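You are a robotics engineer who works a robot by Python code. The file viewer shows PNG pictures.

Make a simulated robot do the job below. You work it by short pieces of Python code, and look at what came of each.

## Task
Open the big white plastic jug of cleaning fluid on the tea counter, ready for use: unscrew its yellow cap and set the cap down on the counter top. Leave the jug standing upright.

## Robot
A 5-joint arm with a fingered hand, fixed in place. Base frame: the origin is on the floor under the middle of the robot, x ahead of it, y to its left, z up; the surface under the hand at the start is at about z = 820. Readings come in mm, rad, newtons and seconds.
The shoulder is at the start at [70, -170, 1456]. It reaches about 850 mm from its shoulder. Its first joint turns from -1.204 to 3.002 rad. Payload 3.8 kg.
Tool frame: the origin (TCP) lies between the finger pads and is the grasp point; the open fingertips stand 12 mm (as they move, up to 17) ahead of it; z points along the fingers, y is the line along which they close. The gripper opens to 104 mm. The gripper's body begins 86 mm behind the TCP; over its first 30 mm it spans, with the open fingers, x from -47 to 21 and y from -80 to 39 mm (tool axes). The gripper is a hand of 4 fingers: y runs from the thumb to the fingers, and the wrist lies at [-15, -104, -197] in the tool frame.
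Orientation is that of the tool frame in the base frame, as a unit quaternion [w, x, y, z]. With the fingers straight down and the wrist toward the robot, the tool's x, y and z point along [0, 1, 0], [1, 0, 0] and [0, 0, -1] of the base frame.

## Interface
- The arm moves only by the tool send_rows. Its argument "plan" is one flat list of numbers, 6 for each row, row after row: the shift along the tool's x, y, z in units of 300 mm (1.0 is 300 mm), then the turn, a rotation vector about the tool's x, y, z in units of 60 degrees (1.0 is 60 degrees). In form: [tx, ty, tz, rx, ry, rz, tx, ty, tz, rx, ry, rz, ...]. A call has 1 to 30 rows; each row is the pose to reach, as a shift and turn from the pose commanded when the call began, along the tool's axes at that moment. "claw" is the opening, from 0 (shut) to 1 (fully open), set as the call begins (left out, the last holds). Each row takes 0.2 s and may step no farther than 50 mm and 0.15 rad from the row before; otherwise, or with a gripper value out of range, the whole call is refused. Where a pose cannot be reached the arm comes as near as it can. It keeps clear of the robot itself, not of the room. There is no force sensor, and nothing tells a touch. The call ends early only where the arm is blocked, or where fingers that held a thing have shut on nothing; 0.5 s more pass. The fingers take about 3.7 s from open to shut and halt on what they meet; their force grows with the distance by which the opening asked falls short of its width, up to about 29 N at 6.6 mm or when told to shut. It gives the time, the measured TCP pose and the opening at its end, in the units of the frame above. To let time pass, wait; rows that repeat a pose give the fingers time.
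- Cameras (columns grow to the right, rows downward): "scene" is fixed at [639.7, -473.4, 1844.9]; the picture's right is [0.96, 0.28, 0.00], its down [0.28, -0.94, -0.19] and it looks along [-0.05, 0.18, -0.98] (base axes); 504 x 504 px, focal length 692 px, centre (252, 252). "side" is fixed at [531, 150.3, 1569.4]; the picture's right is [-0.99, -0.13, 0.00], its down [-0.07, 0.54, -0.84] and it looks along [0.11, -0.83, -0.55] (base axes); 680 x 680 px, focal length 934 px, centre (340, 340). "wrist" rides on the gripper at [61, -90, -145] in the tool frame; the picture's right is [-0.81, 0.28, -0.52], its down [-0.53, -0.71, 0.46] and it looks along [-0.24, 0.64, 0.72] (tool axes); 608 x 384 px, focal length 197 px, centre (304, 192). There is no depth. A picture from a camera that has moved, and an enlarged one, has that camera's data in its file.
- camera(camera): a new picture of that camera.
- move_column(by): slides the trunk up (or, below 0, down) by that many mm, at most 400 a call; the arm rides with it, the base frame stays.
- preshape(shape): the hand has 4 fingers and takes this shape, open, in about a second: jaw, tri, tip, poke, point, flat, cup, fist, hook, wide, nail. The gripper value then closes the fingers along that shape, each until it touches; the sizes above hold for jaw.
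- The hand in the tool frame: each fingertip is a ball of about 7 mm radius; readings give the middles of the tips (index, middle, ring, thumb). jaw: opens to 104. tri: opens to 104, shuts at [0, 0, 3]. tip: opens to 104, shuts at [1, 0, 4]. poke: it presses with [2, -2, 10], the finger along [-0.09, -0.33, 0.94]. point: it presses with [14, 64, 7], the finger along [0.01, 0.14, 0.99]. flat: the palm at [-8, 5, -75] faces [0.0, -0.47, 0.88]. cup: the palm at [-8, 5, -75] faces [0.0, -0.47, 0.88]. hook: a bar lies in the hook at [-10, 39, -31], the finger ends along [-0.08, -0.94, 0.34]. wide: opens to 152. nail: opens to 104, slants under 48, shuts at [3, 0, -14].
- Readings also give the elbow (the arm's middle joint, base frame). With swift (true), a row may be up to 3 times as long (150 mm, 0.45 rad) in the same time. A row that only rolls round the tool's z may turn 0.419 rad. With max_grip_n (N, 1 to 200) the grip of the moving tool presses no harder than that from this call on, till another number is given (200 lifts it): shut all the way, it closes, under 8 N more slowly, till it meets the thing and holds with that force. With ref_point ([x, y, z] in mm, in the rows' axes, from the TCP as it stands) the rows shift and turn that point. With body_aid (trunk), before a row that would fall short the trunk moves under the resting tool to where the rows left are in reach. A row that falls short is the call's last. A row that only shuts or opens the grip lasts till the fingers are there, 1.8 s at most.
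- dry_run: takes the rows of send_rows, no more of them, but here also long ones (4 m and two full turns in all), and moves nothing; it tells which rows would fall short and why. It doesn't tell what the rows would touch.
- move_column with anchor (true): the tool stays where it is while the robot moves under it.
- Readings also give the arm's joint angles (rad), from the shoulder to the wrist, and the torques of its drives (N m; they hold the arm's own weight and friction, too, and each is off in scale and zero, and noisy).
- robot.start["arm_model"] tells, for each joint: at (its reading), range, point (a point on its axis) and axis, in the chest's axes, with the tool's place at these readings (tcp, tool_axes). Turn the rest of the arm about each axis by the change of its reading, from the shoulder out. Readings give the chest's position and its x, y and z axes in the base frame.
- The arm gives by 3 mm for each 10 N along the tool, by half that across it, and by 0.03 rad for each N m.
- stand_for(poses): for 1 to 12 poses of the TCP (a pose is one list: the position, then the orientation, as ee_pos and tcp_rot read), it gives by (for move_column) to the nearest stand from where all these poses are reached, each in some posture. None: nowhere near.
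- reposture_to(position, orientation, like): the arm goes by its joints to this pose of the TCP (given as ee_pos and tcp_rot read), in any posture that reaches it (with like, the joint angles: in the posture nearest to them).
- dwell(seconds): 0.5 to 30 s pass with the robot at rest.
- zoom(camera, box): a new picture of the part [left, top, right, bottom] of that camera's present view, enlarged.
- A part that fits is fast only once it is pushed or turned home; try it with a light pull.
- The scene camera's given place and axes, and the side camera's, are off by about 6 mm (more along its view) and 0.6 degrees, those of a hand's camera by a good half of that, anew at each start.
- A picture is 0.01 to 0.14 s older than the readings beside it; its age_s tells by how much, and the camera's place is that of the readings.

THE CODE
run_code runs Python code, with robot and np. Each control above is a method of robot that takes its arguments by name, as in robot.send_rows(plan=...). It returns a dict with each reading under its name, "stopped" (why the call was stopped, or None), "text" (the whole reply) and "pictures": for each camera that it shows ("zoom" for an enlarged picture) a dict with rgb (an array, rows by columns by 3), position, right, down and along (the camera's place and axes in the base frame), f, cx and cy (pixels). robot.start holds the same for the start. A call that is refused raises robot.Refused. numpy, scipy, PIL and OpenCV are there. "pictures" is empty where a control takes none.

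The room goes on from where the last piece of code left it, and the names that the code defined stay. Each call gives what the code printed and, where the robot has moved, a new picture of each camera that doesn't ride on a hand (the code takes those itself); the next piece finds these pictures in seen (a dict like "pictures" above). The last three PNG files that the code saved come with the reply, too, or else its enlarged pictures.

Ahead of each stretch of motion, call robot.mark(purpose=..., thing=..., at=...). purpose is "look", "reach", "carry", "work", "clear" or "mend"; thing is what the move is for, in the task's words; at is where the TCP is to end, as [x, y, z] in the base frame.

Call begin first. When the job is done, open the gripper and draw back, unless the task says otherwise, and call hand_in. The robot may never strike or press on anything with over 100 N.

Request:
begin()

```text
The code runs in /workdir/runs/start0.
time: 0.0
ee_pos: [547.3, -471.9, 1152.7]
tcp_rot: [0.0, 0.707, 0.707, 0.0]
finger_gap: 103.9
shape: jaw
fingertips: [[6.0, 57.8, 3.2], [-10.9, 58.9, 4.2], [-27.6, 59.1, -0.6], [-0.5, -59.2, 2.5]]
joint angles: [-0.925, 2.21, 0.0, 1.484, 0.0, 0.087, 2.21]
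joint torques: [12.05, 7.48, -0.97, -4.37, -0.12, -0.53, 0.03]
elbow: [251.4, -442.0, 1553.5]
trunk travel left (down, up): [-909.0, 31.0]
chest position: [0.2, -0.8, 1455.3]
chest axes: [[1.0, 0.0, -0.0001], [0.0, 1.0, 0.0003], [0.0001, -0.0003, 1.0]]
at 0 s; pictures: scene, side
```

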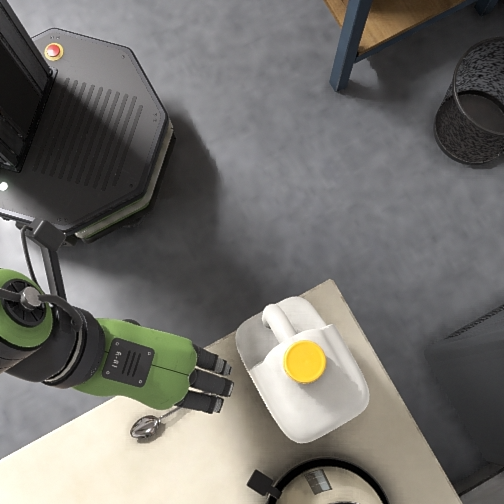

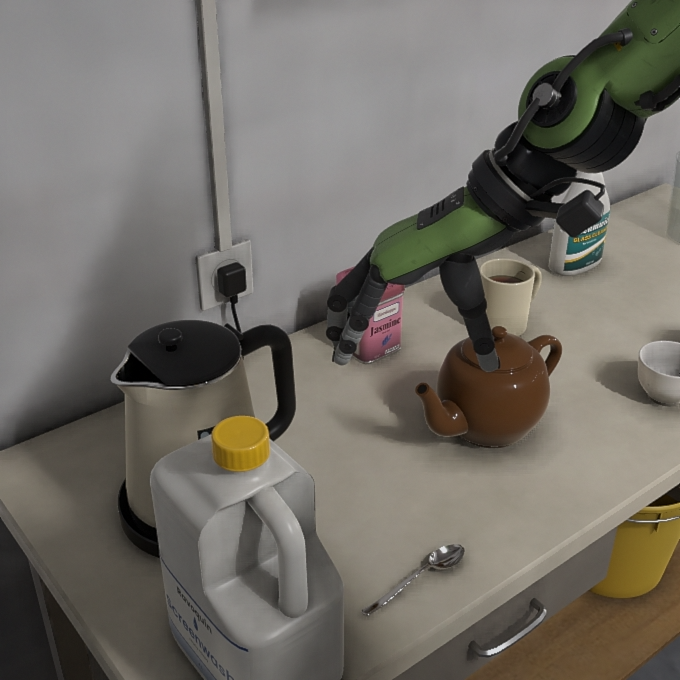

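```python
import json
from PIL import Image
s=robot.start
for k,v in s.items():
    if k not in('pictures',): print(k, v)
for k,p in s['pictures'].items():
    print(k,{a:b for a,b in p.items() if a!='rgb'})
z1=robot.zoom(camera='scene',box=[220,280,390,450])
z2=robot.zoom(camera='side',box=[110,390,400,680])
w=robot.camera(camera='wrist')
Image.fromarray(z1['pictures']['zoom']['rgb']).save('a.png')
Image.fromarray(z2['pictures']['zoom']['rgb']).save('b.png')
Image.fromarray(w['pictures']['wrist']['rgb']).save('c.png')
for z in (z1,z2,w):
    for k,p in z['pictures'].items(): print(k,p['rgb'].shape,{a:b for a,b in p.items() if a!='rgb'})
```

```text
stopped None
text time: 0.0
ee_pos: [547.3, -471.9, 1152.7]
tcp_rot: [0.0, 0.707, 0.707, 0.0]
finger_gap: 103.9
shape: jaw
fingertips: [[6.0, 57.8, 3.2], [-10.9, 58.9, 4.2], [-27.6, 59.1, -0.6], [-0.5, -59.2, 2.5]]
joint angles: [-0.925, 2.21, 0.0, 1.484, 0.0, 0.087, 2.21]
joint torques: [12.05, 7.48, -0.97, -4.37, -0.12, -0.53, 0.03]
elbow: [251.4, -442.0, 1553.5]
trunk travel left (down, up): [-909.0, 31.0]
chest position: [0.2, -0.8, 1455.3]
chest axes: [[1.0, 0.0, -0.0001], [0.0, 1.0, 0.0003], [0.0001, -0.0003, 1.0]]
time 0.0
ee_pos [547.3, -471.9, 1152.7]
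tcp_rot [0.0, 0.707, 0.707, 0.0]
finger_gap 103.9
shape jaw
fingertips [[6.0, 57.8, 3.2], [-10.9, 58.9, 4.2], [-27.6, 59.1, -0.6], [-0.5, -59.2, 2.5]]
joint angles [-0.925, 2.21, 0.0, 1.484, 0.0, 0.087, 2.21]
joint torques [12.05, 7.48, -0.97, -4.37, -0.12, -0.53, 0.03]
elbow [251.4, -442.0, 1553.5]
trunk travel left (down, up) [-909.0, 31.0]
chest position [0.2, -0.8, 1455.3]
chest axes [[1.0, 0.0, -0.0001], [0.0, 1.0, 0.0003], [0.0001, -0.0003, 1.0]]
arm_model {'at': [-0.92502, 2.20906, 0.0, 1.48353, 0.0, 0.08727, 2.20924], 'range': [[-1.15192, 2.96706], [-0.40143, 2.56563], [0.0, 0.0], [0.03491, 2.51327], [0.0, 0.0], [-2.00713, 2.00713], [-3.00197, 3.00197]], 'point': [[69.9, -100.0, 0.1], [69.9, -169.2, 0.1], [118.4, -251.0, 36.7], [249.3, -441.8, 98.3], [320.0, -471.9, 41.6], [443.5, -485.4, -105.7], [476.6, -485.4, -149.6]], 'axis': [[0.0, -1.0, 0.0003], [-0.6019, 0.0002, 0.7986], [0.0, 0.0, 0.0], [0.6413, 0.596, 0.4832], [0.0, 0.0, 0.0], [0.6413, 0.596, 0.4832], [0.6019, -0.0002, -0.7986]], 'slides': [False, False, False, False, False, False, False], 'tcp': [548.0, -470.5, -302.9], 'tool_axes': [[0.0001, 1.0, -0.0002], [1.0, -0.0001, 0.0001], [0.0001, -0.0002, -1.0]]}
scene {'position': array([ 639.7, -473.4, 1844.9]), 'right': array([0.9586, 0.2848, 0.    ]), 'down': array([ 0.2799, -0.9418, -0.1862]), 'along': array([-0.053 ,  0.1785, -0.9825]), 'f': 692.4, 'cx': 252.0, 'cy': 252.0, 'age_s': 0.073}
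wrist {'position': array([ 458.9, -409.3, 1297.2]), 'right': array([ 0.2755, -0.8107,  0.5167]), 'down': array([-0.7135, -0.5326, -0.4552]), 'along': array([ 0.6442, -0.2432, -0.7252]), 'f': 196.7, 'cx': 304.0, 'cy': 192.0, 'age_s': 0.049}
side {'position': array([ 531. ,  150.3, 1569.4]), 'right': array([-0.9921, -0.1258,  0.    ]), 'down': array([-0.0686,  0.5412, -0.8381]), 'along': array([ 0.1054, -0.8314, -0.5456]), 'f': 934.1, 'cx': 340.0, 'cy': 340.0, 'age_s': 0.073}
zoom (504, 504, 3) {'position': array([ 639.7, -473.4, 1844.9]), 'right': array([0.9586, 0.2848, 0.    ]), 'down': array([ 0.2799, -0.9418, -0.1862]), 'along': array([-0.053 ,  0.1785, -0.9825]), 'f': 2052.7, 'cx': 94.9, 'cy': -83.0, 'age_s': 0.073}
zoom (680, 680, 3) {'position': array([ 531. ,  150.3, 1569.4]), 'right': array([-0.9921, -0.1258,  0.    ]), 'down': array([-0.0686,  0.5412, -0.8381]), 'along': array([ 0.1054, -0.8314, -0.5456]), 'f': 2190.4, 'cx': 539.3, 'cy': -117.2, 'age_s': 0.073}
wrist (384, 608, 3) {'position': array([ 458.9, -409.3, 1297.2]), 'right': array([ 0.2755, -0.8107,  0.5167]), 'down': array([-0.7135, -0.5326, -0.4552]), 'along': array([ 0.6442, -0.2432, -0.7252]), 'f': 196.7, 'cx': 304.0, 'cy': 192.0, 'age_s': 0.049}
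at 0 s; pictures: a.png, b.png, c.png
```

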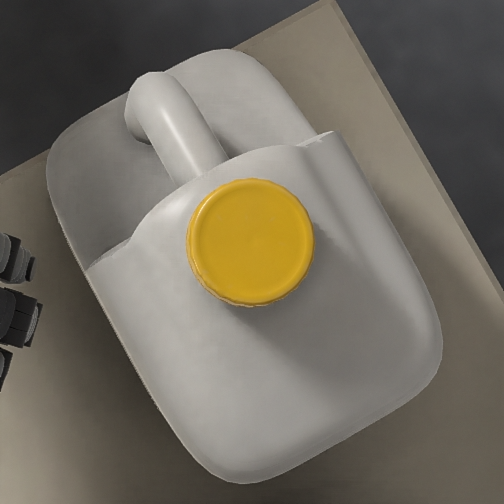

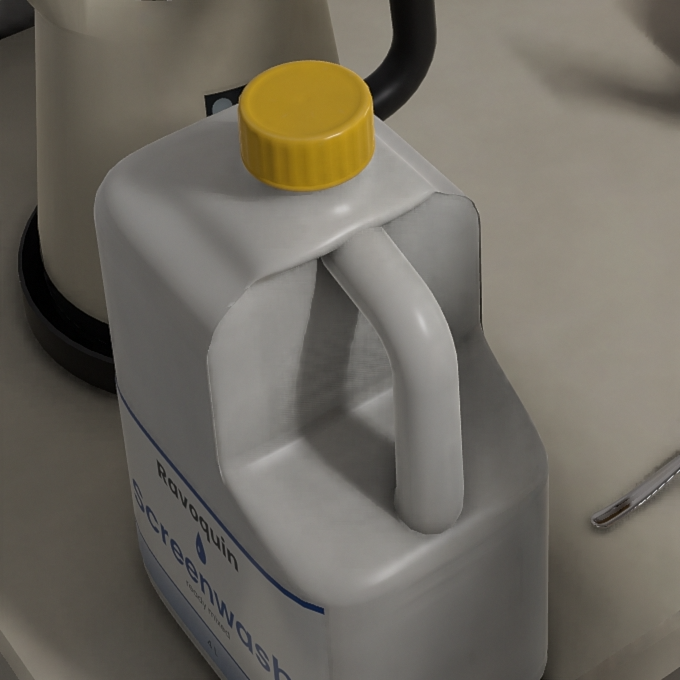

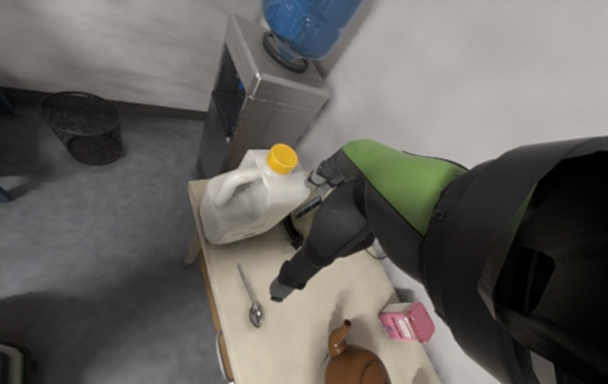

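```python
import cv2
from scipy.spatial.transform import Rotation as Rot
def ray(p,u,v):
    d=np.array(p['along'])+np.array(p['right'])*(u-p['cx'])/p['f']+np.array(p['down'])*(v-p['cy'])/p['f']
    return np.array(p['position'],float),d/np.linalg.norm(d)
def proj(p,X):
    d=np.asarray(X,float)-np.array(p['position'])
    z=d@np.array(p['along'])
    return np.stack([p['cx']+p['f']*(d@np.array(p['right']))/z,p['cy']+p['f']*(d@np.array(p['down']))/z],-1)
def tri(rays):
    A=np.zeros((3,3));b=np.zeros(3)
    for o,d in rays:
        M=np.eye(3)-np.outer(d,d);A+=M;b+=M@o
    X=np.linalg.solve(A,b)
    return X,[np.linalg.norm(np.cross(X-o,d)) for o,d in rays]
def atz(p,u,v,z):
    o,d=ray(p,u,v);return o+d*(z-o[2])/d[2]
zs=robot.zoom(camera='scene',box=[263,319,347,403])['pictures']['zoom']
zd=robot.zoom(camera='side',box=[184,388,298,502])['pictures']['zoom']
zw=robot.zoom(camera='wrist',box=[232,127,333,191])['pictures']['zoom']
for n,p in zip('abc',(zs,zd,zw)):
    Image.fromarray(p['rgb']).save(n+'.png'); print({a:b for a,b in p.items() if a!='rgb'},p['rgb'].shape)
```

```text
{'position': array([ 639.7, -473.4, 1844.9]), 'right': array([0.9586, 0.2848, 0.    ]), 'down': array([ 0.2799, -0.9418, -0.1862]), 'along': array([-0.053 ,  0.1785, -0.9825]), 'f': 4154.2, 'cx': -66.0, 'cy': -402.0, 'age_s': 0.073} (504, 504, 3)
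{'position': array([ 531. ,  150.3, 1569.4]), 'right': array([-0.9921, -0.1258,  0.    ]), 'down': array([-0.0686,  0.5412, -0.8381]), 'along': array([ 0.1054, -0.8314, -0.5456]), 'f': 5572.1, 'cx': 930.5, 'cy': -286.3, 'age_s': 0.073} (680, 680, 3)
{'position': array([ 458.9, -409.3, 1297.2]), 'right': array([ 0.2755, -0.8107,  0.5167]), 'down': array([-0.7135, -0.5326, -0.4552]), 'along': array([ 0.6442, -0.2432, -0.7252]), 'f': 1180.4, 'cx': 433.0, 'cy': 390.0, 'age_s': 0.049} (384, 608, 3)
at 0 s; pictures: a.png, b.png, c.png
```

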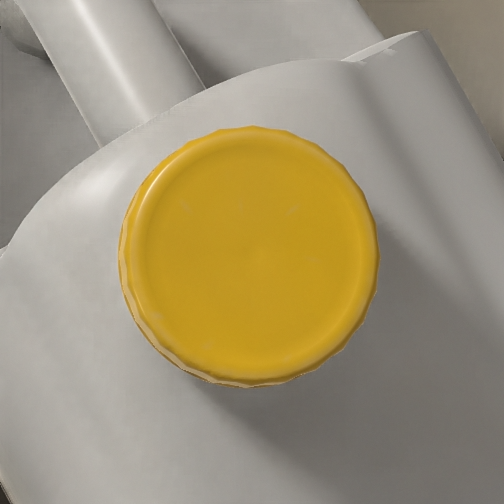

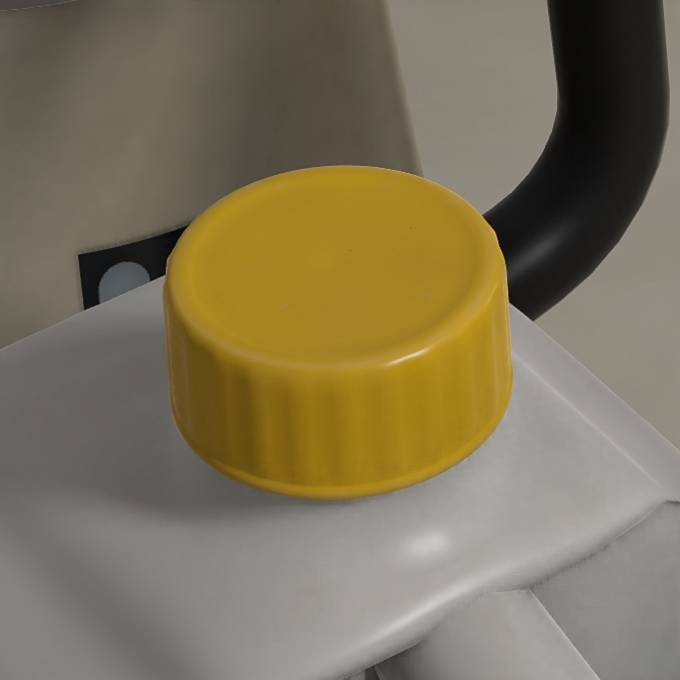

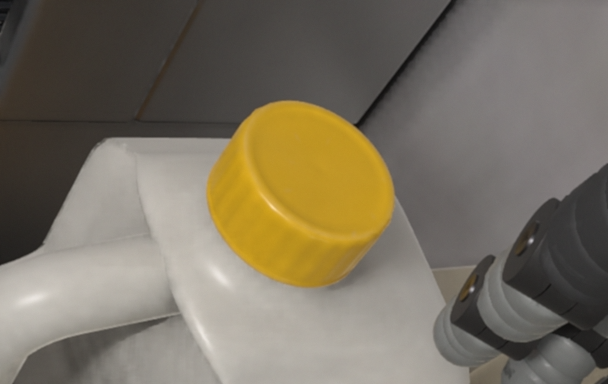

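```python
from scipy.optimize import least_squares
def ymask(p):
    h=cv2.cvtColor(p['rgb'],cv2.COLOR_RGB2HSV)
    m=((h[...,0]>15)&(h[...,0]<35)&(h[...,1]>130)&(h[...,2]>60)).astype(np.uint8)
    m=cv2.morphologyEx(m,cv2.MORPH_CLOSE,np.ones((3,3)))
    return m
def contour(p):
    cs,_=cv2.findContours(ymask(p),cv2.RETR_EXTERNAL,cv2.CHAIN_APPROX_NONE)
    return max(cs,key=cv2.contourArea)[:,0,:].astype(float)+0.5
A_=np.linspace(0,2*np.pi,180,endpoint=False)
D_=np.stack([np.cos(A_[::5]),np.sin(A_[::5])],1)
def cylpts(c,r,h,bev=1.5):
    ring=np.stack([np.cos(A_),np.sin(A_),0*A_],1)
    return np.vstack([c+ring*(r-bev),c+ring*r-[0,0,bev],c+ring*r-[0,0,h]])
def res1(p,con,c,r,h):
    uv=proj(p,cylpts(np.array(c),r,h))
    dist=np.linalg.norm(np.array(c)-p['position'])
    return ((uv@D_.T).max(0)-(con@D_.T).max(0)-0.5)*dist/p['f']
cons=[contour(p) for p in (zs,zd,zw)]
print(tri([ray(zs,253,251),ray(zd,334,264),ray(zw,320,170)]))
print(tri([ray(zs,253,251),ray(zd,334,264)]))
print(tri([ray(zs,253,251),ray(zw,320,170)]))
print(tri([ray(zd,334,264),ray(zw,320,170)]))
f=lambda x:np.concatenate([res1(p,c,x[:3],x[3],x[4]) for p,c in zip((zs,zd,zw),cons)])
r=least_squares(f,[690,-440,1110,22,22]);print(r.x,np.std(r.fun))
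R0=r.x[3]
for p,c in zip((zs,zd,zw),cons):
    rr=least_squares(lambda x:res1(p,c,x[:3],R0,x[3]),[*r.x[:3],22]);print(rr.x,np.std(rr.fun))

am=s['arm_model']
def fk(q,chest=None):
    if chest is None: chest=np.array([0.2,-0.8,1455.3])
    R=np.eye(3);t=np.zeros(3);pts=[]
    for i in range(7):
        a=np.array(am['axis'][i]);p=np.array(am['point'][i])
        pts.append(R@p+t+chest)
        if np.linalg.norm(a)<.5: continue
        Ri=Rot.from_rotvec(a/np.linalg.norm(a)*(q[i]-am['at'][i])).as_matrix()
        t=t+R@(p-Ri@p);R=R@Ri
    return R@np.array(am['tcp'])+t+chest,R@np.array(am['tool_axes']).T,pts
print(fk(s['joint angles']))
T0=np.array(am['tool_axes']).T
print('axis7 in tool',T0.T@np.array(am['axis'][6]),T0.T@(np.array(am['point'][5])-am['tcp']))
```

```text
(array([ 687.33909616, -432.27989614, 1088.83993598]), [np.float64(2.1155438268765683), np.float64(1.3183192417597975), np.float64(3.0729605954018098)])
(array([ 687.81486129, -434.33182353, 1088.84401669]), [np.float64(0.1675083177199245), np.float64(0.167508317719913)])
(array([ 688.50841587, -431.87279726, 1085.80335469]), [np.float64(2.287769106484394), np.float64(2.287769106484445)])
(array([ 685.66763057, -429.90349882, 1090.8483943 ]), [np.float64(1.6110934004542776), np.float64(1.611093400454225)])
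[ 687.61533498 -432.51546877 1088.86176365   23.09387323   21.4920827 ] 1.7089257311272723
[ 687.5890305  -435.25111027 1093.03077105    6.84274192] 0.24671262052078946
[ 685.18246315 -424.96855074 1096.60137177   21.66557271] 0.12937642538621957
[ 692.13573882 -429.93339359 1083.62009004   21.82303099] 0.1438267829664638
(array([ 548.36884159, -470.94471125, 1152.50856873]), array([[-1.40350512e-04,  1.00000000e+00,  6.71066708e-07],
       [ 9.99999999e-01,  1.40330625e-04, -1.80148465e-04],
       [-1.80158558e-04,  6.25786356e-07, -1.00000001e+00]]), [array([  70.1, -100.8, 1455.4]), array([  70.10000042, -170.        , 1455.4       ]), array([ 118.66065796, -251.74284894, 1492.04722617]), array([ 249.70261377, -442.40964996, 1553.75773424]), array([ 320.41724488, -472.4555164 , 1497.04726909]), array([ 443.89202988, -485.87374334, 1349.71866136]), array([ 476.98765943, -485.86491012, 1305.81536734])])
axis7 in tool [1.9910000e-05 6.0182016e-01 7.9866023e-01] [ -14.94989 -104.47879 -197.20747]
at 0 s; pictures: none, as the robot has not moved
```

```python
CAP=np.array([687.6,-433.0,1089.0])
Rdown=np.array([[0,1,0],[1,0,0],[0,0,-1.]])
def Rz(a): return Rot.from_euler('z',a,degrees=True).as_matrix()
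def toolR(yaw,tx=0,ty=0): return Rz(yaw)@Rdown@Rot.from_euler('x',tx,degrees=True).as_matrix()@Rot.from_euler('y',ty,degrees=True).as_matrix()
IDX=[0,1,3,5,6]
lo=np.array([am['range'][i][0] for i in IDX]+[-909]);hi=np.array([am['range'][i][1] for i in IDX]+[31])
def fk6(x):
    q=np.zeros(7);q[IDX]=x[:5]
    return fk(q,np.array([0.2,-0.8,1455.3+x[5]]))
def ik(P,R,x0):
    def f(x):
        p,r,_=fk6(x)
        return np.r_[p-P,300*Rot.from_matrix(r@R.T).as_rotvec()]
    r=least_squares(f,np.clip(x0,lo+1e-6,hi-1e-6),bounds=(lo,hi),x_scale=[1,1,1,1,1,300],max_nfev=60)
    return r.x,np.linalg.norm(r.fun)
x0=np.r_[np.array(s['joint angles'])[IDX],0]
np.set_printoptions(precision=3,suppress=True,linewidth=170)
P=CAP-[0,0,8]
for sgn in(1,-1):
    x=x0.copy()
    for yaw in np.arange(0,121,10)*sgn:
        x,e=ik(P,toolR(yaw),x)
        print(yaw,x,round(e,1),fk6(x)[2][3])
```

```text
0 [  -0.914    2.566    1.006    0.557    2.569 -242.957] 13.8 [ 313.699 -354.813 1362.916]
10 [  -0.824    2.566    0.959    0.718    2.432 -298.587] 27.1 [ 299.226 -354.807 1328.531]
20 [  -0.773    2.566    0.952    0.811    2.294 -323.369] 47.0 [ 290.064 -354.803 1315.344]
30 [  -0.743    2.566    0.956    0.885    2.15  -333.187] 67.9 [ 284.625 -354.801 1311.865]
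40 [  -0.731    2.566    0.959    0.954    1.999 -334.225] 87.8 [ 282.305 -354.8   1313.42 ]
50 [  -0.731    2.559    0.968    1.018    1.835 -327.112] 105.7 [ 281.434 -356.58  1319.773]
60 [  -0.744    2.553    0.969    1.087    1.661 -315.868] 121.0 [ 283.132 -358.385 1327.332]
70 [  -0.776    2.557    0.944    1.173    1.485 -304.178] 133.3 [ 289.675 -357.171 1332.588]
80 [  -0.824    2.566    0.904    1.265    1.303 -290.738] 142.0 [ 299.124 -354.807 1336.516]
90 [  -0.875    2.566    0.867    1.352    1.112 -274.052] 147.5 [ 307.667 -354.81  1341.179]
100 [  -0.934    2.566    0.821    1.436    0.919 -257.016] 150.1 [ 316.599 -354.814 1344.055]
110 [  -0.997    2.566    0.767    1.515    0.728 -240.214] 150.8 [ 325.28  -354.819 1345.043]
120 [  -1.063    2.566    0.706    1.587    0.542 -223.78 ] 150.8 [ 333.28  -354.824 1344.372]
0 [  -0.914    2.566    1.006    0.557    2.569 -242.957] 13.8 [ 313.699 -354.813 1362.916]
-10 [  -1.035    2.566    1.078    0.34     2.714 -165.71 ] 16.9 [ 330.097 -354.822 1409.605]
-20 [  -1.141    2.566    1.105    0.19     2.867 -108.989] 31.2 [ 341.318 -354.831 1438.141]
-30 [  -1.152    2.566    1.12     0.146    3.002 -103.876] 54.3 [ 342.277 -354.831 1440.366]
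-40 [ -1.152   2.532   1.181   0.051   3.002 -90.462] 91.1 [ 336.417 -364.358 1451.173]
-50 [ -1.152   2.482   1.253  -0.057   3.002 -74.211] 132.5 [ 327.168 -378.107 1463.309]
-60 [ -1.138   2.423   1.333  -0.166   3.002 -63.238] 174.7 [ 314.562 -393.435 1472.483]
-70 [ -1.082   2.338   1.452  -0.297   3.002 -64.246] 216.2 [ 291.985 -414.427 1475.768]
-80 [ -1.02    2.236   1.577  -0.44    3.002 -65.513] 256.0 [ 264.146 -437.121 1474.326]
-90 [ -0.953   2.113   1.706  -0.595   3.002 -67.071] 293.8 [ 229.982 -460.815 1465.807]
-100 [ -0.876   1.963   1.833  -0.756   3.002 -68.407] 328.9 [ 188.73  -483.726 1447.341]
-110 [ -0.788   1.777   1.953  -0.921   3.002 -68.072] 360.5 [ 140.241 -502.309 1415.436]
-120 [ -0.673   1.53    2.055  -1.091   3.002 -62.583] 387.2 [  84.722 -509.231 1363.716]
at 0 s; pictures: none, as the robot has not moved
```

```python
def ik_ty(P,yaw,tx,H,x0):
    def f(v):
        p,r,_=fk6(np.r_[v[:5],H])
        return np.r_[p-P,300*Rot.from_matrix(r@toolR(yaw,tx,np.degrees(v[5])).T).as_rotvec()]
    l=np.r_[lo[:5],-1.6];h=np.r_[hi[:5],1.6]
    r=least_squares(f,np.clip(x0,l+1e-6,h-1e-6),bounds=(l,h),max_nfev=40)
    return r.x,np.linalg.norm(r.fun)
xd=np.array([0.7,0.5,1.0,-0.8,-0.3,0])
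xu=np.array([-0.9,2.5,1.0,0.5,2.5,0])
yaws=np.arange(-70,41,10)
for name,xi in(('down',xd),('up',xu)):
  for tx in (0,):
    print(name,'tx',tx,'yaws',yaws)
    for H in (30,-50,-100,-150,-200,-250,-300,-350,-400):
        out=[]
        for yaw in yaws:
            v,e=ik_ty(P,yaw,tx,H,xi)
            out.append('%5.0f'%np.degrees(v[5]) if e<1 else '    .')
        v,e=ik_ty(P,-20,tx,H,xi)
        print('%5d'%H,''.join(out),v,round(e,1))
```

```text
down tx 0 yaws [-70 -60 -50 -40 -30 -20 -10   0  10  20  30  40]
   30    36   19   10    2   -4  -11  -18  -26  -35  -46  -59  -76 [ 0.838  0.369  0.736 -0.978  0.084 -0.194] 0.0
  -50    29   16    8    1   -6  -13  -20  -28  -37  -48  -62  -79 [ 0.865  0.392  0.962 -1.23   0.054 -0.218] 0.0
 -100    27   15    7    0   -6  -13  -20  -28  -38  -50  -65  -82 [ 0.919  0.403  1.036 -1.354  0.027 -0.224] 0.0
 -150    26   15    8    1   -6  -13  -20  -29  -39  -52  -68  -86 [ 0.994  0.411  1.073 -1.46  -0.002 -0.221] 0.0
 -200    26   16    8    2   -5  -12  -20  -28  -39  -53  -71  -90 [ 1.087  0.417  1.075 -1.547 -0.03  -0.208] 0.0
 -250    27   17   10    3   -4  -11  -18  -27  -39  -54  -74    . [ 1.197  0.42   1.042 -1.616 -0.056 -0.184] 0.0
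 -300    29   19   12    5   -1   -8  -16  -26  -38  -54  -77    . [ 1.325  0.421  0.97  -1.662 -0.076 -0.146] 0.0
 -350    32   22   15    8    1   -5  -13  -23  -35  -53  -80    . [ 1.474  0.42   0.848 -1.681 -0.087 -0.092] 0.0
 -400    35   25   18   12    5   -1   -8  -18  -31  -50  -83    . [ 1.66   0.42   0.644 -1.651 -0.087 -0.017] 0.0
up tx 0 yaws [-70 -60 -50 -40 -30 -20 -10   0  10  20  30  40]
   30     .    .    .    .    .    .    .    .    .    .    .    . [-1.152  2.546  1.387 -0.118  2.883  0.069] 101.0
  -50     .    .    .    .    .    .    .    .    .    .    .    . [-1.152  2.566  1.237  0.041  2.914  0.082] 43.9
 -100     .    .    .    .    .    .    .    .    .    .    .    . [-1.134  2.566  1.132  0.18   2.925  0.101] 21.8
 -150     .    .    .    .    .    .    .    .    .    .    .    . [-1.063  2.566  1.09   0.298  2.943  0.149] 9.7
 -200    86    .    .    .    .    .    .    .    .    .    .    . [-0.995  2.566  1.036  0.422  2.963  0.196] 2.0
 -250    91    .    .    .    .   14    .    .    .    .    .    . [-0.925  2.561  0.984  0.542  2.984  0.244] 0.0
 -300     .    .    .    .    .    .    .    .    .    .    .    . [-0.868  2.563  0.913  0.664  3.002  0.279] 2.0
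 -350     .    .    .    .    .    .    .    .    .    .    .    . [-0.817  2.566  0.836  0.78   3.002  0.298] 9.9
 -400     .    .    .    .    .    .    .    .    .    .    .    . [-0.766  2.566  0.767  0.88   3.002  0.318] 21.1
at 0 s; pictures: none, as the robot has not moved
```

```python
sc=s['pictures']['scene'];sd=s['pictures']['side'];wr=s['pictures']['wrist']
print('corner',atz(sc,332,279,820),atz(sc,0,459,820),atz(sc,462,503,820))
print('spoon',tri([ray(sc,146,428),ray(sd,446,556)]),atz(sd,364,612,822))
print('teapot',atz(sd,493,420,820),'spout',atz(sd,420,388,920))
print('kettle base',atz(sd,190,510,820),'wall',atz(sd,0,450,820),atz(sd,300,332,820))
print('tin',atz(sd,375,355,820),'cup',atz(sd,665,395,820))
z1=robot.zoom(camera='scene',box=[140,320,260,440])
z2=robot.zoom(camera='side',box=[310,200,520,410])
z3=robot.zoom(camera='wrist',box=[160,130,450,313])
for n,z in zip('abc',(z1,z2,z3)):
    p=z['pictures']['zoom'];im=p['rgb'].copy()
    Rm=Rot.from_quat(np.roll(s['tcp_rot'],-1)).as_matrix()
    for t in s['fingertips']:
        X=np.array(s['ee_pos'])+Rm@t
        u,v=proj(p,X);cv2.circle(im,(int(u),int(v)),int(7*p['f']/((X-p['position'])@p['along'])),(255,0,0),1)
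    Image.fromarray(im).save(n+'.png')
```

```text
corner [ 710.809 -292.518  820.   ] [ 325.561 -677.473  820.   ] [ 970.794 -548.102  820.   ]
spoon (array([ 509.826, -577.439,  822.082]), [np.float64(2.13984732745631), np.float64(2.139847327456225)]) [ 587.728 -490.519  822.   ]
teapot [ 454.558 -827.638  820.   ] spout [ 549.652 -748.082  920.   ]
kettle base [ 801.753 -614.746  820.   ] wall [1064.218 -689.34   820.   ] [  737.649 -1005.833   820.   ]
tin [ 620.979 -958.834  820.   ] cup [ 223.884 -911.931  820.   ]
at 0 s; pictures: a.png, b.png, c.png
```

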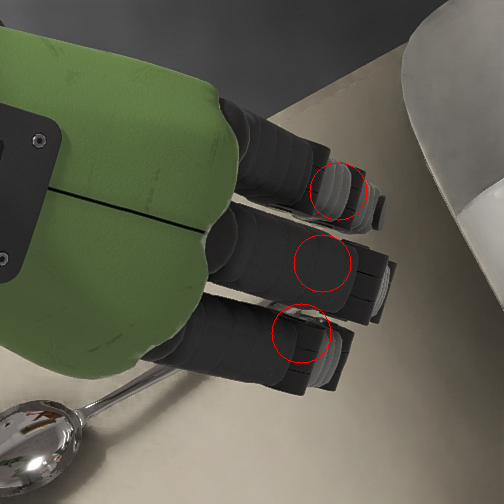

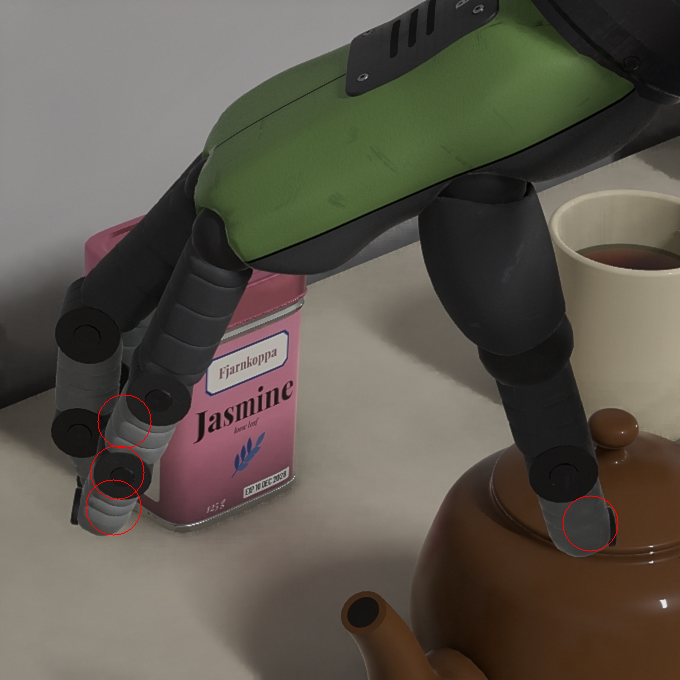

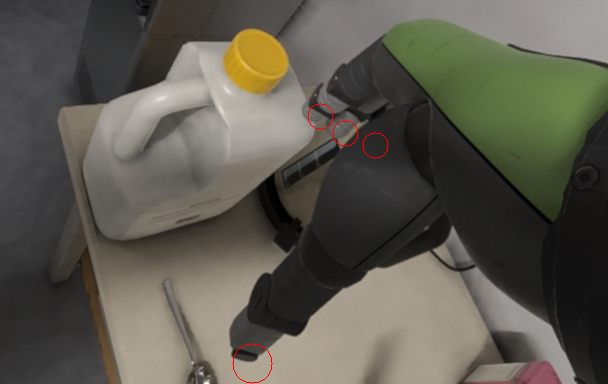

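```python
for tx in (0,5,-5):
    print('tx',tx,'tool y',toolR(0,tx)[:,1])
    v=xd.copy()
    for yaw in range(-75,21,10):
        v,e=ik_ty(CAP-[0,0,7],yaw,tx,0,xd)
        print(yaw,v[:5],round(np.degrees(v[5]),1),round(e,1),fk6(np.r_[v[:5],0])[2][5])
v,e=ik_ty(CAP+[0,0,50],-65,0,0,xd);print(v,e)
for t in np.linspace(0,1,11):
    x=x0*(1-t)+np.r_[v[:5],0]*t
    p,r_,pts=fk6(x);print(round(t,1),p,pts[3],pts[5],r_[:,2])
def quat(R): 
    return [float(a) for a in np.roll(Rot.from_matrix(R).as_quat(),1)]
poses=[]
for yaw in (-65,-45,-25,-5,10):
    v,e=ik_ty(CAP-[0,0,7],yaw,0,0,xd)
    poses.append([*map(float,CAP-[0,0,7]),*quat(toolR(yaw,0,np.degrees(v[5])))])
print(robot.stand_for(poses=poses)['text'])
```

```text
tx 0 tool y [1. 0. 0.]
-75 [ 0.456  0.466  1.216 -0.792  1.581] 47.3 7.2 [ 509.364 -379.291 1207.319]
-65 [ 0.666  0.424  1.063 -1.09   1.119] 23.4 0.0 [ 560.147 -377.149 1257.117]
-55 [ 0.76   0.41   0.949 -1.132  0.838] 12.7 0.0 [ 580.131 -380.703 1271.063]
-45 [ 0.814  0.399  0.874 -1.13   0.601] 5.0 0.0 [ 591.127 -381.717 1277.173]
-35 [ 0.842  0.391  0.835 -1.115  0.382] -1.8 0.0 [ 597.079 -380.127 1279.585]
-25 [ 0.845  0.382  0.832 -1.097  0.175] -8.4 0.0 [ 598.874 -376.065 1279.271]
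-15 [ 0.823  0.375  0.866 -1.075 -0.023] -15.2 0.0 [ 596.372 -369.816 1276.204]
-5 [ 0.777  0.369  0.934 -1.042 -0.215] -22.7 0.0 [ 588.946 -361.954 1269.75 ]
5 [ 0.707  0.366  1.024 -0.986 -0.403] -31.1 0.0 [ 575.776 -353.476 1258.64 ]
15 [ 0.617  0.368  1.122 -0.884 -0.587] -41.0 0.0 [ 556.154 -346.062 1240.727]
tx 5 tool y [ 0.996  0.    -0.087]
-75 [ 0.636  0.428  1.094 -1.098  1.372] 31.0 0.0 [ 553.703 -375.671 1251.748]
-65 [ 0.787  0.409  0.911 -1.181  1.031] 17.1 0.0 [ 584.971 -383.719 1274.531]
-55 [ 0.868  0.4    0.791 -1.175  0.777] 9.2 0.0 [ 599.53  -388.061 1282.633]
-45 [ 0.92   0.392  0.708 -1.152  0.549] 3.0 0.0 [ 608.266 -389.319 1286.518]
-35 [ 0.948  0.384  0.662 -1.127  0.335] -2.7 0.0 [ 613.284 -387.718 1288.049]
-25 [ 0.949  0.376  0.662 -1.109  0.13 ] -8.5 0.0 [ 614.924 -383.266 1287.608]
-15 [ 0.921  0.367  0.712 -1.097 -0.067] -14.7 0.0 [ 612.652 -376.112 1284.92 ]
-5 [ 0.865  0.361  0.803 -1.081 -0.26 ] -21.6 0.0 [ 605.441 -366.833 1279.236]
5 [ 0.784  0.356  0.923 -1.045 -0.45 ] -29.6 0.0 [ 592.076 -356.445 1269.203]
15 [ 0.681  0.357  1.055 -0.963 -0.64 ] -39.4 0.0 [ 571.312 -346.572 1252.405]
tx -5 tool y [0.996 0.    0.087]
-75 [ 0.428  0.483  1.219 -0.706  1.563] 49.2 23.0 [ 500.861 -385.928 1199.275]
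-65 [ 0.543  0.446  1.173 -0.926  1.231] 32.0 0.0 [ 531.634 -375.555 1231.68 ]
-55 [ 0.661  0.423  1.068 -1.05   0.905] 17.1 0.0 [ 559.416 -376.11  1256.246]
-45 [ 0.722  0.41   0.999 -1.075  0.655] 7.6 0.0 [ 573.092 -376.467 1265.634]
-35 [ 0.753  0.4    0.961 -1.071  0.431] -0.3 0.0 [ 580.276 -374.839 1269.426]
-25 [ 0.759  0.391  0.955 -1.055  0.223] -7.7 0.0 [ 582.611 -371.165 1269.572]
-15 [ 0.742  0.384  0.979 -1.028  0.024] -15.2 0.0 [ 580.352 -365.729 1266.397]
-5 [ 0.702  0.379  1.029 -0.985 -0.166] -23.1 0.0 [ 573.209 -359.128 1259.447]
5 [ 0.642  0.377  1.098 -0.915 -0.35 ] -31.8 0.0 [ 560.732 -352.379 1247.635]
15 [ 0.563  0.38   1.169 -0.8   -0.528] -41.8 0.0 [ 542.698 -347.14  1229.18 ]
[ 0.729  0.44   1.162 -1.275  1.068  0.369] 4.3067257432351787e-13
0.0 [ 548.369 -470.945 1152.509] [ 249.703 -442.41  1553.758] [ 443.892 -485.874 1349.719] [ 0. -0. -1.]
0.1 [ 565.947 -546.617 1208.066] [ 195.864 -473.823 1544.922] [ 416.784 -530.305 1373.941] [ 0.236 -0.086 -0.968]
0.2 [ 561.184 -616.941 1248.923] [ 148.155 -495.749 1518.125] [ 388.016 -564.832 1380.557] [ 0.4   -0.191 -0.896]
0.3 [ 542.506 -675.596 1267.722] [ 112.322 -507.501 1476.601] [ 364.546 -587.836 1370.959] [ 0.486 -0.293 -0.823]
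0.4 [ 520.95  -716.497 1262.037] [  92.666 -508.712 1425.335] [ 352.334 -598.042 1349.024] [ 0.508 -0.371 -0.777]
0.5 [ 507.638 -734.5   1235.135] [  91.546 -499.341 1370.473] [ 355.506 -594.577 1320.614] [ 0.49  -0.405 -0.772]
0.6 [ 511.128 -726.05  1195.429] [ 109.093 -479.68  1318.598] [ 375.724 -577.013 1292.811] [ 0.457 -0.384 -0.803]
0.7 [ 535.29  -689.67  1154.701] [ 143.201 -450.343 1275.954] [ 411.873 -545.406 1272.961] [ 0.425 -0.304 -0.852]
0.8 [ 578.259 -626.226 1125.484] [ 189.762 -412.244 1247.709] [ 460.092 -500.305 1267.645] [ 0.399 -0.176 -0.9  ]
0.9 [ 632.74  -538.919 1118.239] [ 243.153 -366.573 1237.343] [ 514.185 -442.751 1281.719] [ 0.371 -0.015 -0.929]
1.0 [ 687.6 -433.  1139. ] [ 296.888 -314.757 1246.233] [ 566.343 -374.26  1317.537] [ 0.327  0.152 -0.933]
by: None
at 0 s; pictures: scene, side
```

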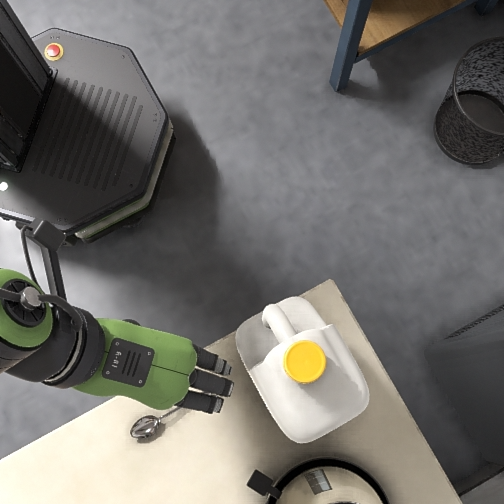

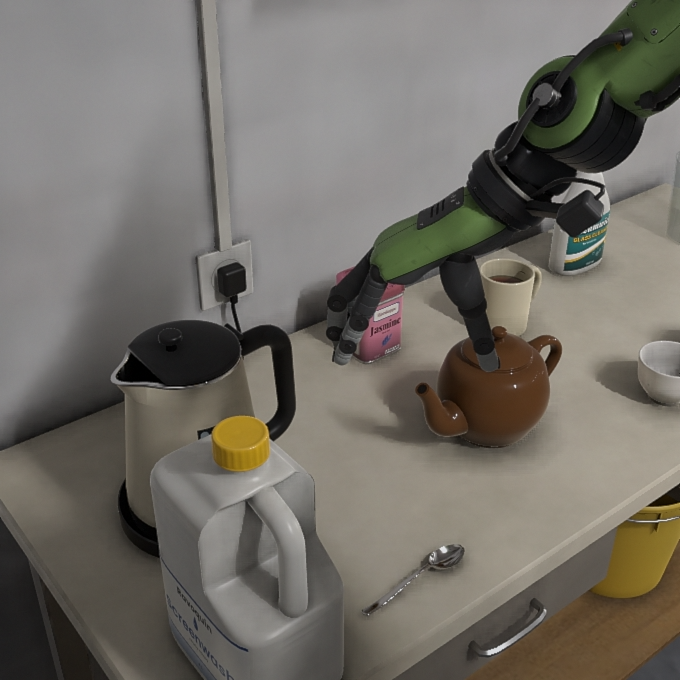

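```python
for p_ in poses: print(robot.stand_for(poses=[p_])['text'])
print(robot.stand_for(poses=[s['ee_pos']+s['tcp_rot']])['text'])
def rows_from(Pc,Rc,targets):
    out=[]
    for P,R in targets:
        out+=list(Rc.T@(np.array(P)-Pc)/300)+list(Rot.from_matrix(Rc.T@R).as_rotvec()/np.radians(60))
    return [float(a) for a in out]
def Rq(q): return Rot.from_quat(np.roll(q,-1)).as_matrix()
Pc=np.array(s['ee_pos']);Rc=Rq(s['tcp_rot'])
for p_ in poses:
    print(robot.dry_run(plan=rows_from(Pc,Rc,[(p_[:3],Rq(p_[3:]))]))['text']);print()
```

```text
by: -300.0
by: -200.0
by: -200.0
by: 0.0
by: 0.0
by: 0.0
would fall short: row 1 (row 1: the arm can't take that pose from this posture; short by 157.0 mm and 1.152 rad; another posture of the arm reaches the last pose; with body_aid the robot looks for a place from which the rows are in reach)
fingertips at the last pose, as now bent (base frame): [[719.0, -482.0, 1082.0], [706.0, -489.0, 1074.0], [690.0, -496.0, 1071.0], [664.0, -378.0, 1081.0]]

would fall short: row 1 (row 1: the arm can't take that pose from this posture; short by 154.0 mm and 0.75 rad; another posture of the arm reaches the last pose; with body_aid the robot looks for a place from which the rows are in reach)
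fingertips at the last pose, as now bent (base frame): [[734.0, -469.0, 1080.0], [723.0, -481.0, 1077.0], [710.0, -493.0, 1080.0], [647.0, -390.0, 1080.0]]

would fall short: row 1 (row 1: the arm can't take that pose from this posture; short by 153.0 mm and 0.436 rad; another posture of the arm reaches the last pose; with body_aid the robot looks for a place from which the rows are in reach)
fingertips at the last pose, as now bent (base frame): [[743.0, -451.0, 1079.0], [737.0, -467.0, 1080.0], [730.0, -482.0, 1087.0], [635.0, -407.0, 1080.0]]

would fall short: row 1 (row 1: the arm can't take that pose from this posture; short by 153.0 mm and 0.367 rad; another posture of the arm reaches the last pose; with body_aid the robot looks for a place from which the rows are in reach)
fingertips at the last pose, as now bent (base frame): [[747.0, -433.0, 1077.0], [746.0, -449.0, 1083.0], [745.0, -463.0, 1093.0], [630.0, -428.0, 1081.0]]

would fall short: row 1 (row 1: the arm can't take that pose from this posture; short by 153.0 mm and 0.611 rad; another posture of the arm reaches the last pose; with body_aid the robot looks for a place from which the rows are in reach)
fingertips at the last pose, as now bent (base frame): [[745.0, -419.0, 1076.0], [748.0, -433.0, 1086.0], [750.0, -444.0, 1099.0], [630.0, -443.0, 1081.0]]
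at 0 s; pictures: scene, side
```

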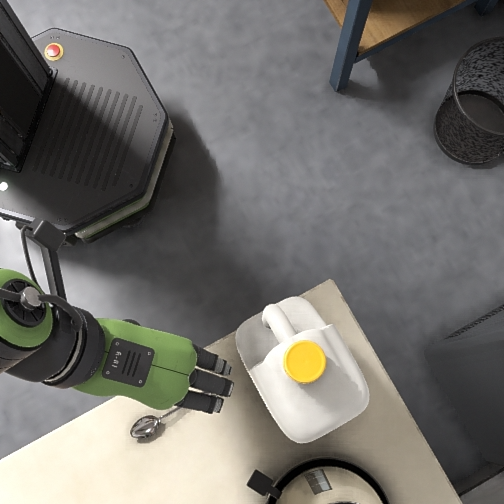

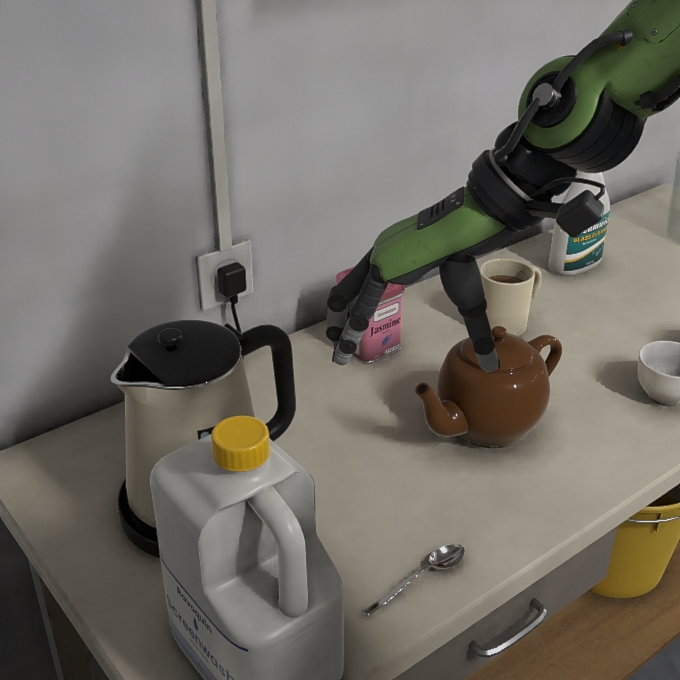

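```python
HOV=CAP+[0,0,42]
v,e=ik_ty(HOV,-64,2,0,xd);print(v,e)
xa=x0[:5].copy();xb=v[:5].copy()
N=22
tt=np.linspace(0,1,N+1)
def path(c,t):
    c=c.reshape(2,5)
    return xa*(1-t)+xb*t+c[0]*np.sin(np.pi*t)+c[1]*np.sin(2*np.pi*t)
def cost(c):
    F=[fk6(np.r_[path(c,t),0]) for t in tt]
    P=np.array([f[0] for f in F])
    dR=np.array([Rot.from_matrix(F[i][1].T@F[i+1][1]).as_rotvec() for i in range(N)])
    zt=1152.5*(1-tt)+HOV[2]*tt+25*np.sin(np.pi*tt)
    return np.r_[np.diff(P,axis=0).ravel(),150*dR.ravel(),0.4*(P[:,2]-zt),30*c]
r=least_squares(cost,np.zeros(10));print(r.x)
ss=0.5*tt+0.5*(0.5-0.5*np.cos(np.pi*tt))
off=np.array(s['ee_pos'])-fk6(x0)[0];print(off)
T=[]
prev=(Pc,Rc)
for t in ss[1:]:
    x=path(r.x,t);p,R,pts=fk6(np.r_[x,0]);p=p+off
    print(x,p,pts[3],round(np.linalg.norm(p-prev[0]),1),round(Rot.from_matrix(prev[1].T@R).magnitude(),3))
    T.append((p,R));prev=(p,R)
plan1=rows_from(Pc,Rc,T)
print(robot.dry_run(plan=plan1)['text'])
```

```text
[ 0.773  0.43   1.084 -1.291  1.015  0.315] 3.268508707315609e-13
[-0.106 -0.224  0.574 -0.056 -0.101 -0.025  0.098 -0.063  0.079  0.127]
[-1.069 -0.955  0.191]
[-0.894  2.163  1.509  0.06   2.192] [ 542.7   -475.922 1154.813] [ 236.398 -451.678 1551.007] 6.5 0.043
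[-0.857  2.106  1.54   0.028  2.17 ] [ 537.556 -479.491 1156.91 ] [ 220.376 -462.03  1546.362] 6.6 0.051
[-0.814  2.038  1.575 -0.011  2.142] [ 532.226 -482.207 1158.904] [ 201.706 -473.024 1539.037] 6.3 0.06
[-0.764  1.96   1.615 -0.058  2.107] [ 527.19  -483.812 1160.777] [ 180.584 -484.088 1528.071] 5.6 0.069
[-0.706  1.869  1.658 -0.113  2.062] [ 523.026 -484.224 1162.582] [ 157.454 -494.446 1512.347] 4.6 0.077
[-0.64   1.766  1.703 -0.178  2.004] [ 520.366 -483.529 1164.409] [ 133.214 -503.03  1490.709] 3.3 0.085
[-0.565  1.65   1.748 -0.255  1.932] [ 519.819 -481.951 1166.328] [ 109.45  -508.443 1462.248] 2.5 0.093
[-0.481  1.521  1.789 -0.343  1.844] [ 521.858 -479.783 1168.287] [  88.549 -509.087 1426.801] 3.6 0.098
[-0.388  1.382  1.825 -0.442  1.741] [ 526.736 -477.268 1169.991] [  73.48  -503.529 1385.506] 5.7 0.099
[-0.288  1.239  1.849 -0.549  1.628] [ 534.5   -474.447 1170.858] [  67.1   -491.043 1341.122] 8.3 0.097
[-0.182  1.097  1.858 -0.658  1.512] [ 545.093 -471.09  1170.204] [  71.168 -472.11  1297.713] 11.1 0.09
[-0.073  0.962  1.847 -0.766  1.398] [ 558.41  -466.849 1167.612] [  85.573 -448.512 1259.626] 14.2 0.083
[ 0.038  0.84   1.815 -0.867  1.295] [ 574.169 -461.62  1163.225] [ 108.31  -422.911 1230.207] 17.2 0.079
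[ 0.147  0.736  1.762 -0.957  1.208] [ 591.695 -455.819 1157.689] [ 136.219 -398.054 1210.951] 19.3 0.079
[ 0.252  0.652  1.69  -1.034  1.14 ] [ 609.886 -450.283 1151.816] [ 166.03  -376.046 1201.475] 19.9 0.08
[ 0.351  0.586  1.604 -1.098  1.091] [ 627.45  -445.835 1146.259] [ 195.134 -357.978 1200.123] 19.0 0.081
[ 0.443  0.538  1.509 -1.15   1.058] [ 643.262 -442.839 1141.415] [ 221.867 -343.971 1204.726] 16.8 0.08
[ 0.527  0.502  1.411 -1.191  1.037] [ 656.631 -441.049 1137.481] [ 245.402 -333.492 1213.168] 14.1 0.076
[ 0.602  0.476  1.315 -1.225  1.026] [ 667.364 -439.814 1134.534] [ 265.503 -325.727 1223.659] 11.2 0.071
[ 0.669  0.457  1.227 -1.251  1.02 ] [ 675.656 -438.44  1132.571] [ 282.269 -319.877 1234.812] 8.6 0.063
[ 0.726  0.442  1.15  -1.273  1.017] [ 681.902 -436.501 1131.511] [ 295.95  -315.326 1245.614] 6.6 0.055
[ 0.773  0.43   1.084 -1.291  1.015] [ 686.531 -433.955 1131.191] [ 306.838 -311.687 1255.353] 5.3 0.046
every row is in reach
fingertips at the last pose, as now bent (base frame): [[719.0, -482.0, 1129.0], [705.0, -490.0, 1122.0], [689.0, -497.0, 1121.0], [662.0, -380.0, 1132.0]]
at 0 s; pictures: scene, side
```

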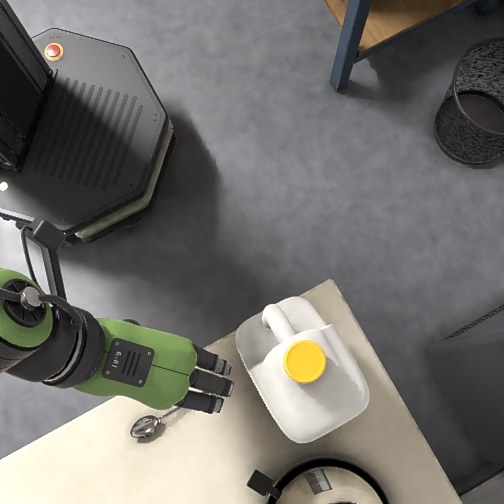

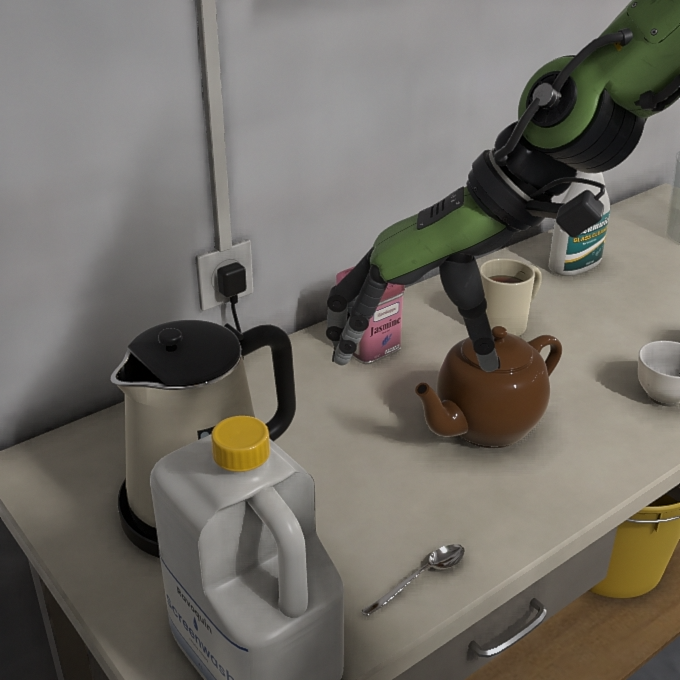

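```python
robot.mark(purpose='reach',thing='yellow cap of the jug',at=[float(a) for a in CAP-[0,0,6]])
r0=robot.preshape(shape='tri');print(r0['text'])
r1=robot.send_rows(plan=plan1,claw=0.62);print(r1['text'])
Pc,Rc=T[-1]
w1=robot.camera(camera='wrist')['pictures']['wrist']
Image.fromarray(w1['rgb']).save('a.png')
zd1=robot.zoom(camera='side',box=[150,310,330,490])['pictures']['zoom']
Image.fromarray(zd1['rgb']).save('b.png')
u,v_=proj(w1,CAP);print(u,v_)
zw1=robot.zoom(camera='wrist',box=[int(u-70),int(v_-70),int(u+120),int(v_+50)])['pictures']['zoom']
Image.fromarray(zw1['rgb']).save('c.png')
```

```text
time: 0.9
ee_pos: [547.3, -472.0, 1152.6]
tcp_rot: [0.0, 0.707, 0.707, 0.0]
finger_gap: 102.2
shape: tri
fingertips: [[8.8, 58.0, 2.5], [-9.1, 58.4, 3.4], [-25.1, -6.3, -50.4], [-0.5, -59.2, 2.5]]
joint angles: [-0.925, 2.21, 0.0, 1.484, 0.0, 0.087, 2.21]
joint torques: [12.16, 7.42, -1.02, -4.3, -0.1, -0.5, 0.02]
elbow: [251.4, -442.0, 1553.5]
trunk travel left (down, up): [-909.0, 31.0]
chest position: [0.1, -0.8, 1455.3]
chest axes: [[1.0, 0.0, 0.0], [0.0, 1.0, 0.0003], [0.0, -0.0003, 1.0]]
time: 6.0
ee_pos: [688.1, -433.0, 1132.4]
tcp_rot: [-0.052, 0.963, 0.219, 0.148]
finger_gap: 63.2
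shape: tri
fingertips: [[8.0, 38.9, 4.3], [-9.2, 38.8, 4.1], [-25.1, -6.7, -55.0], [0.8, -40.3, 3.1]]
joint angles: [0.775, 0.431, 0.0, 1.087, 0.0, -1.295, 1.014]
joint torques: [15.43, 5.57, -1.04, 4.71, -0.11, 0.53, -0.01]
elbow: [303.7, -312.4, 1254.5]
joints allow a turn about the tool's z of: [0.0, 0.0]
trunk travel left (down, up): [-909.0, 31.0]
chest position: [-0.5, -0.2, 1455.7]
chest axes: [[1.0, 0.0, 0.0001], [0.0, 1.0, 0.0003], [-0.0001, -0.0003, 1.0]]
293.91757579669974 245.99609208149852
at 6 s; pictures: scene, side, a.png, b.png, c.png
```

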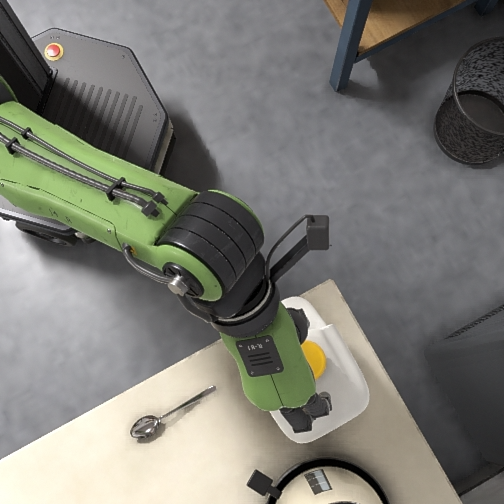

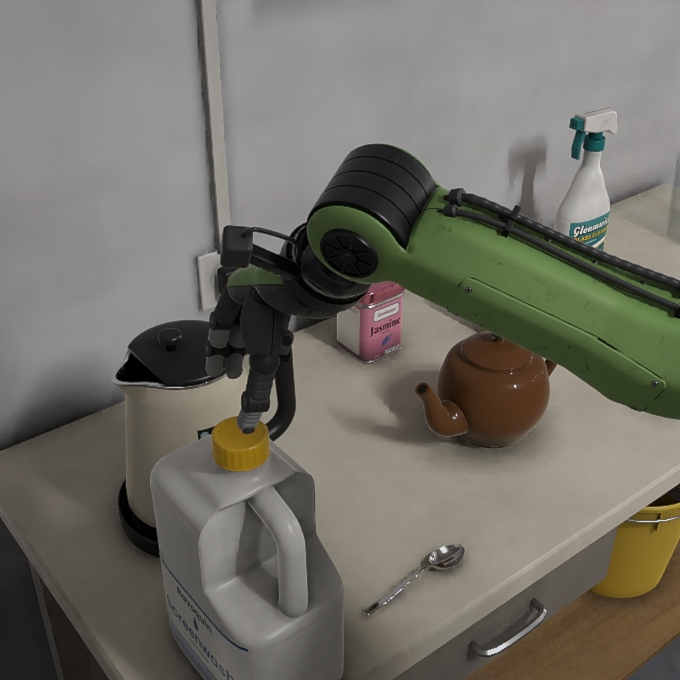

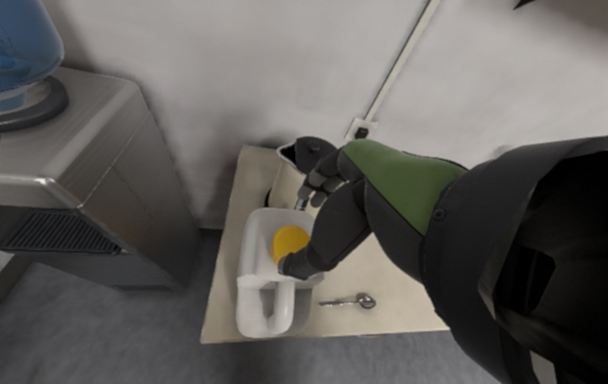

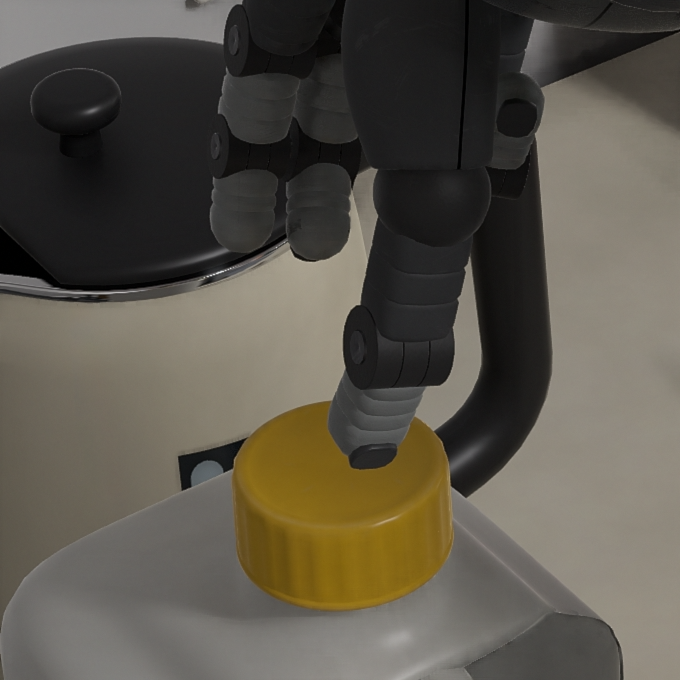

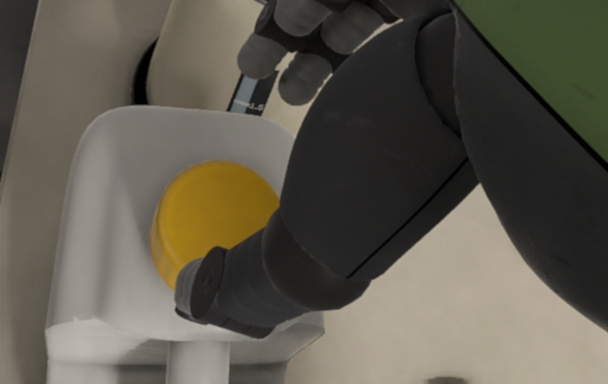

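```python
def tips(r): 
    return np.array(r['ee_pos'])+np.array(r['fingertips'])@Rq(r['tcp_rot']).T
def overlay(p,r,name,cap=None,scale=1):
    im=p['rgb'].copy()
    im=(255*(im/255.)**0.7).astype(np.uint8)
    if scale!=1: im=cv2.resize(im,None,fx=scale,fy=scale,interpolation=cv2.INTER_CUBIC)
    for X in tips(r)[[0,1,3]]:
        u,v=proj(p,X)*scale;print(name,round(u/scale,1),round(v/scale,1))
        cv2.circle(im,(int(u),int(v)),int(scale*7*p['f']/((X-p['position'])@p['along'])),(255,0,0),1)
    if cap is not None:
        for u,v in proj(p,cylpts(cap,23.1,21.7))[::3]*scale: cv2.circle(im,(int(u),int(v)),1,(0,0,255),-1)
    Image.fromarray(im).save(name+'.png')
zs1=robot.zoom(camera='scene',box=[250,310,370,430])['pictures']['zoom']
overlay(zd1,r1,'a',CAP);overlay(zw1,r1,'b',CAP,2);overlay(zs1,r1,'c',CAP)
print(fk(r1['joint angles'],np.array(r1['chest position']))[0],Pc,quat(Rc))
```

```text
a 243.9 222.4
a 319.2 228.5
a 363.2 422.4
b 261.9 63.5
b 304.2 91.1
b 199.8 310.5
c 311.6 357.8
c 242.6 367.5
c 224.4 37.6
[ 687.024 -432.654 1133.313] [ 686.531 -433.955 1131.191] [-0.052027579722418504, 0.9628096350811536, 0.21947635025862242, 0.14873086169412755]
at 6 s; pictures: a.png, b.png, c.png
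```

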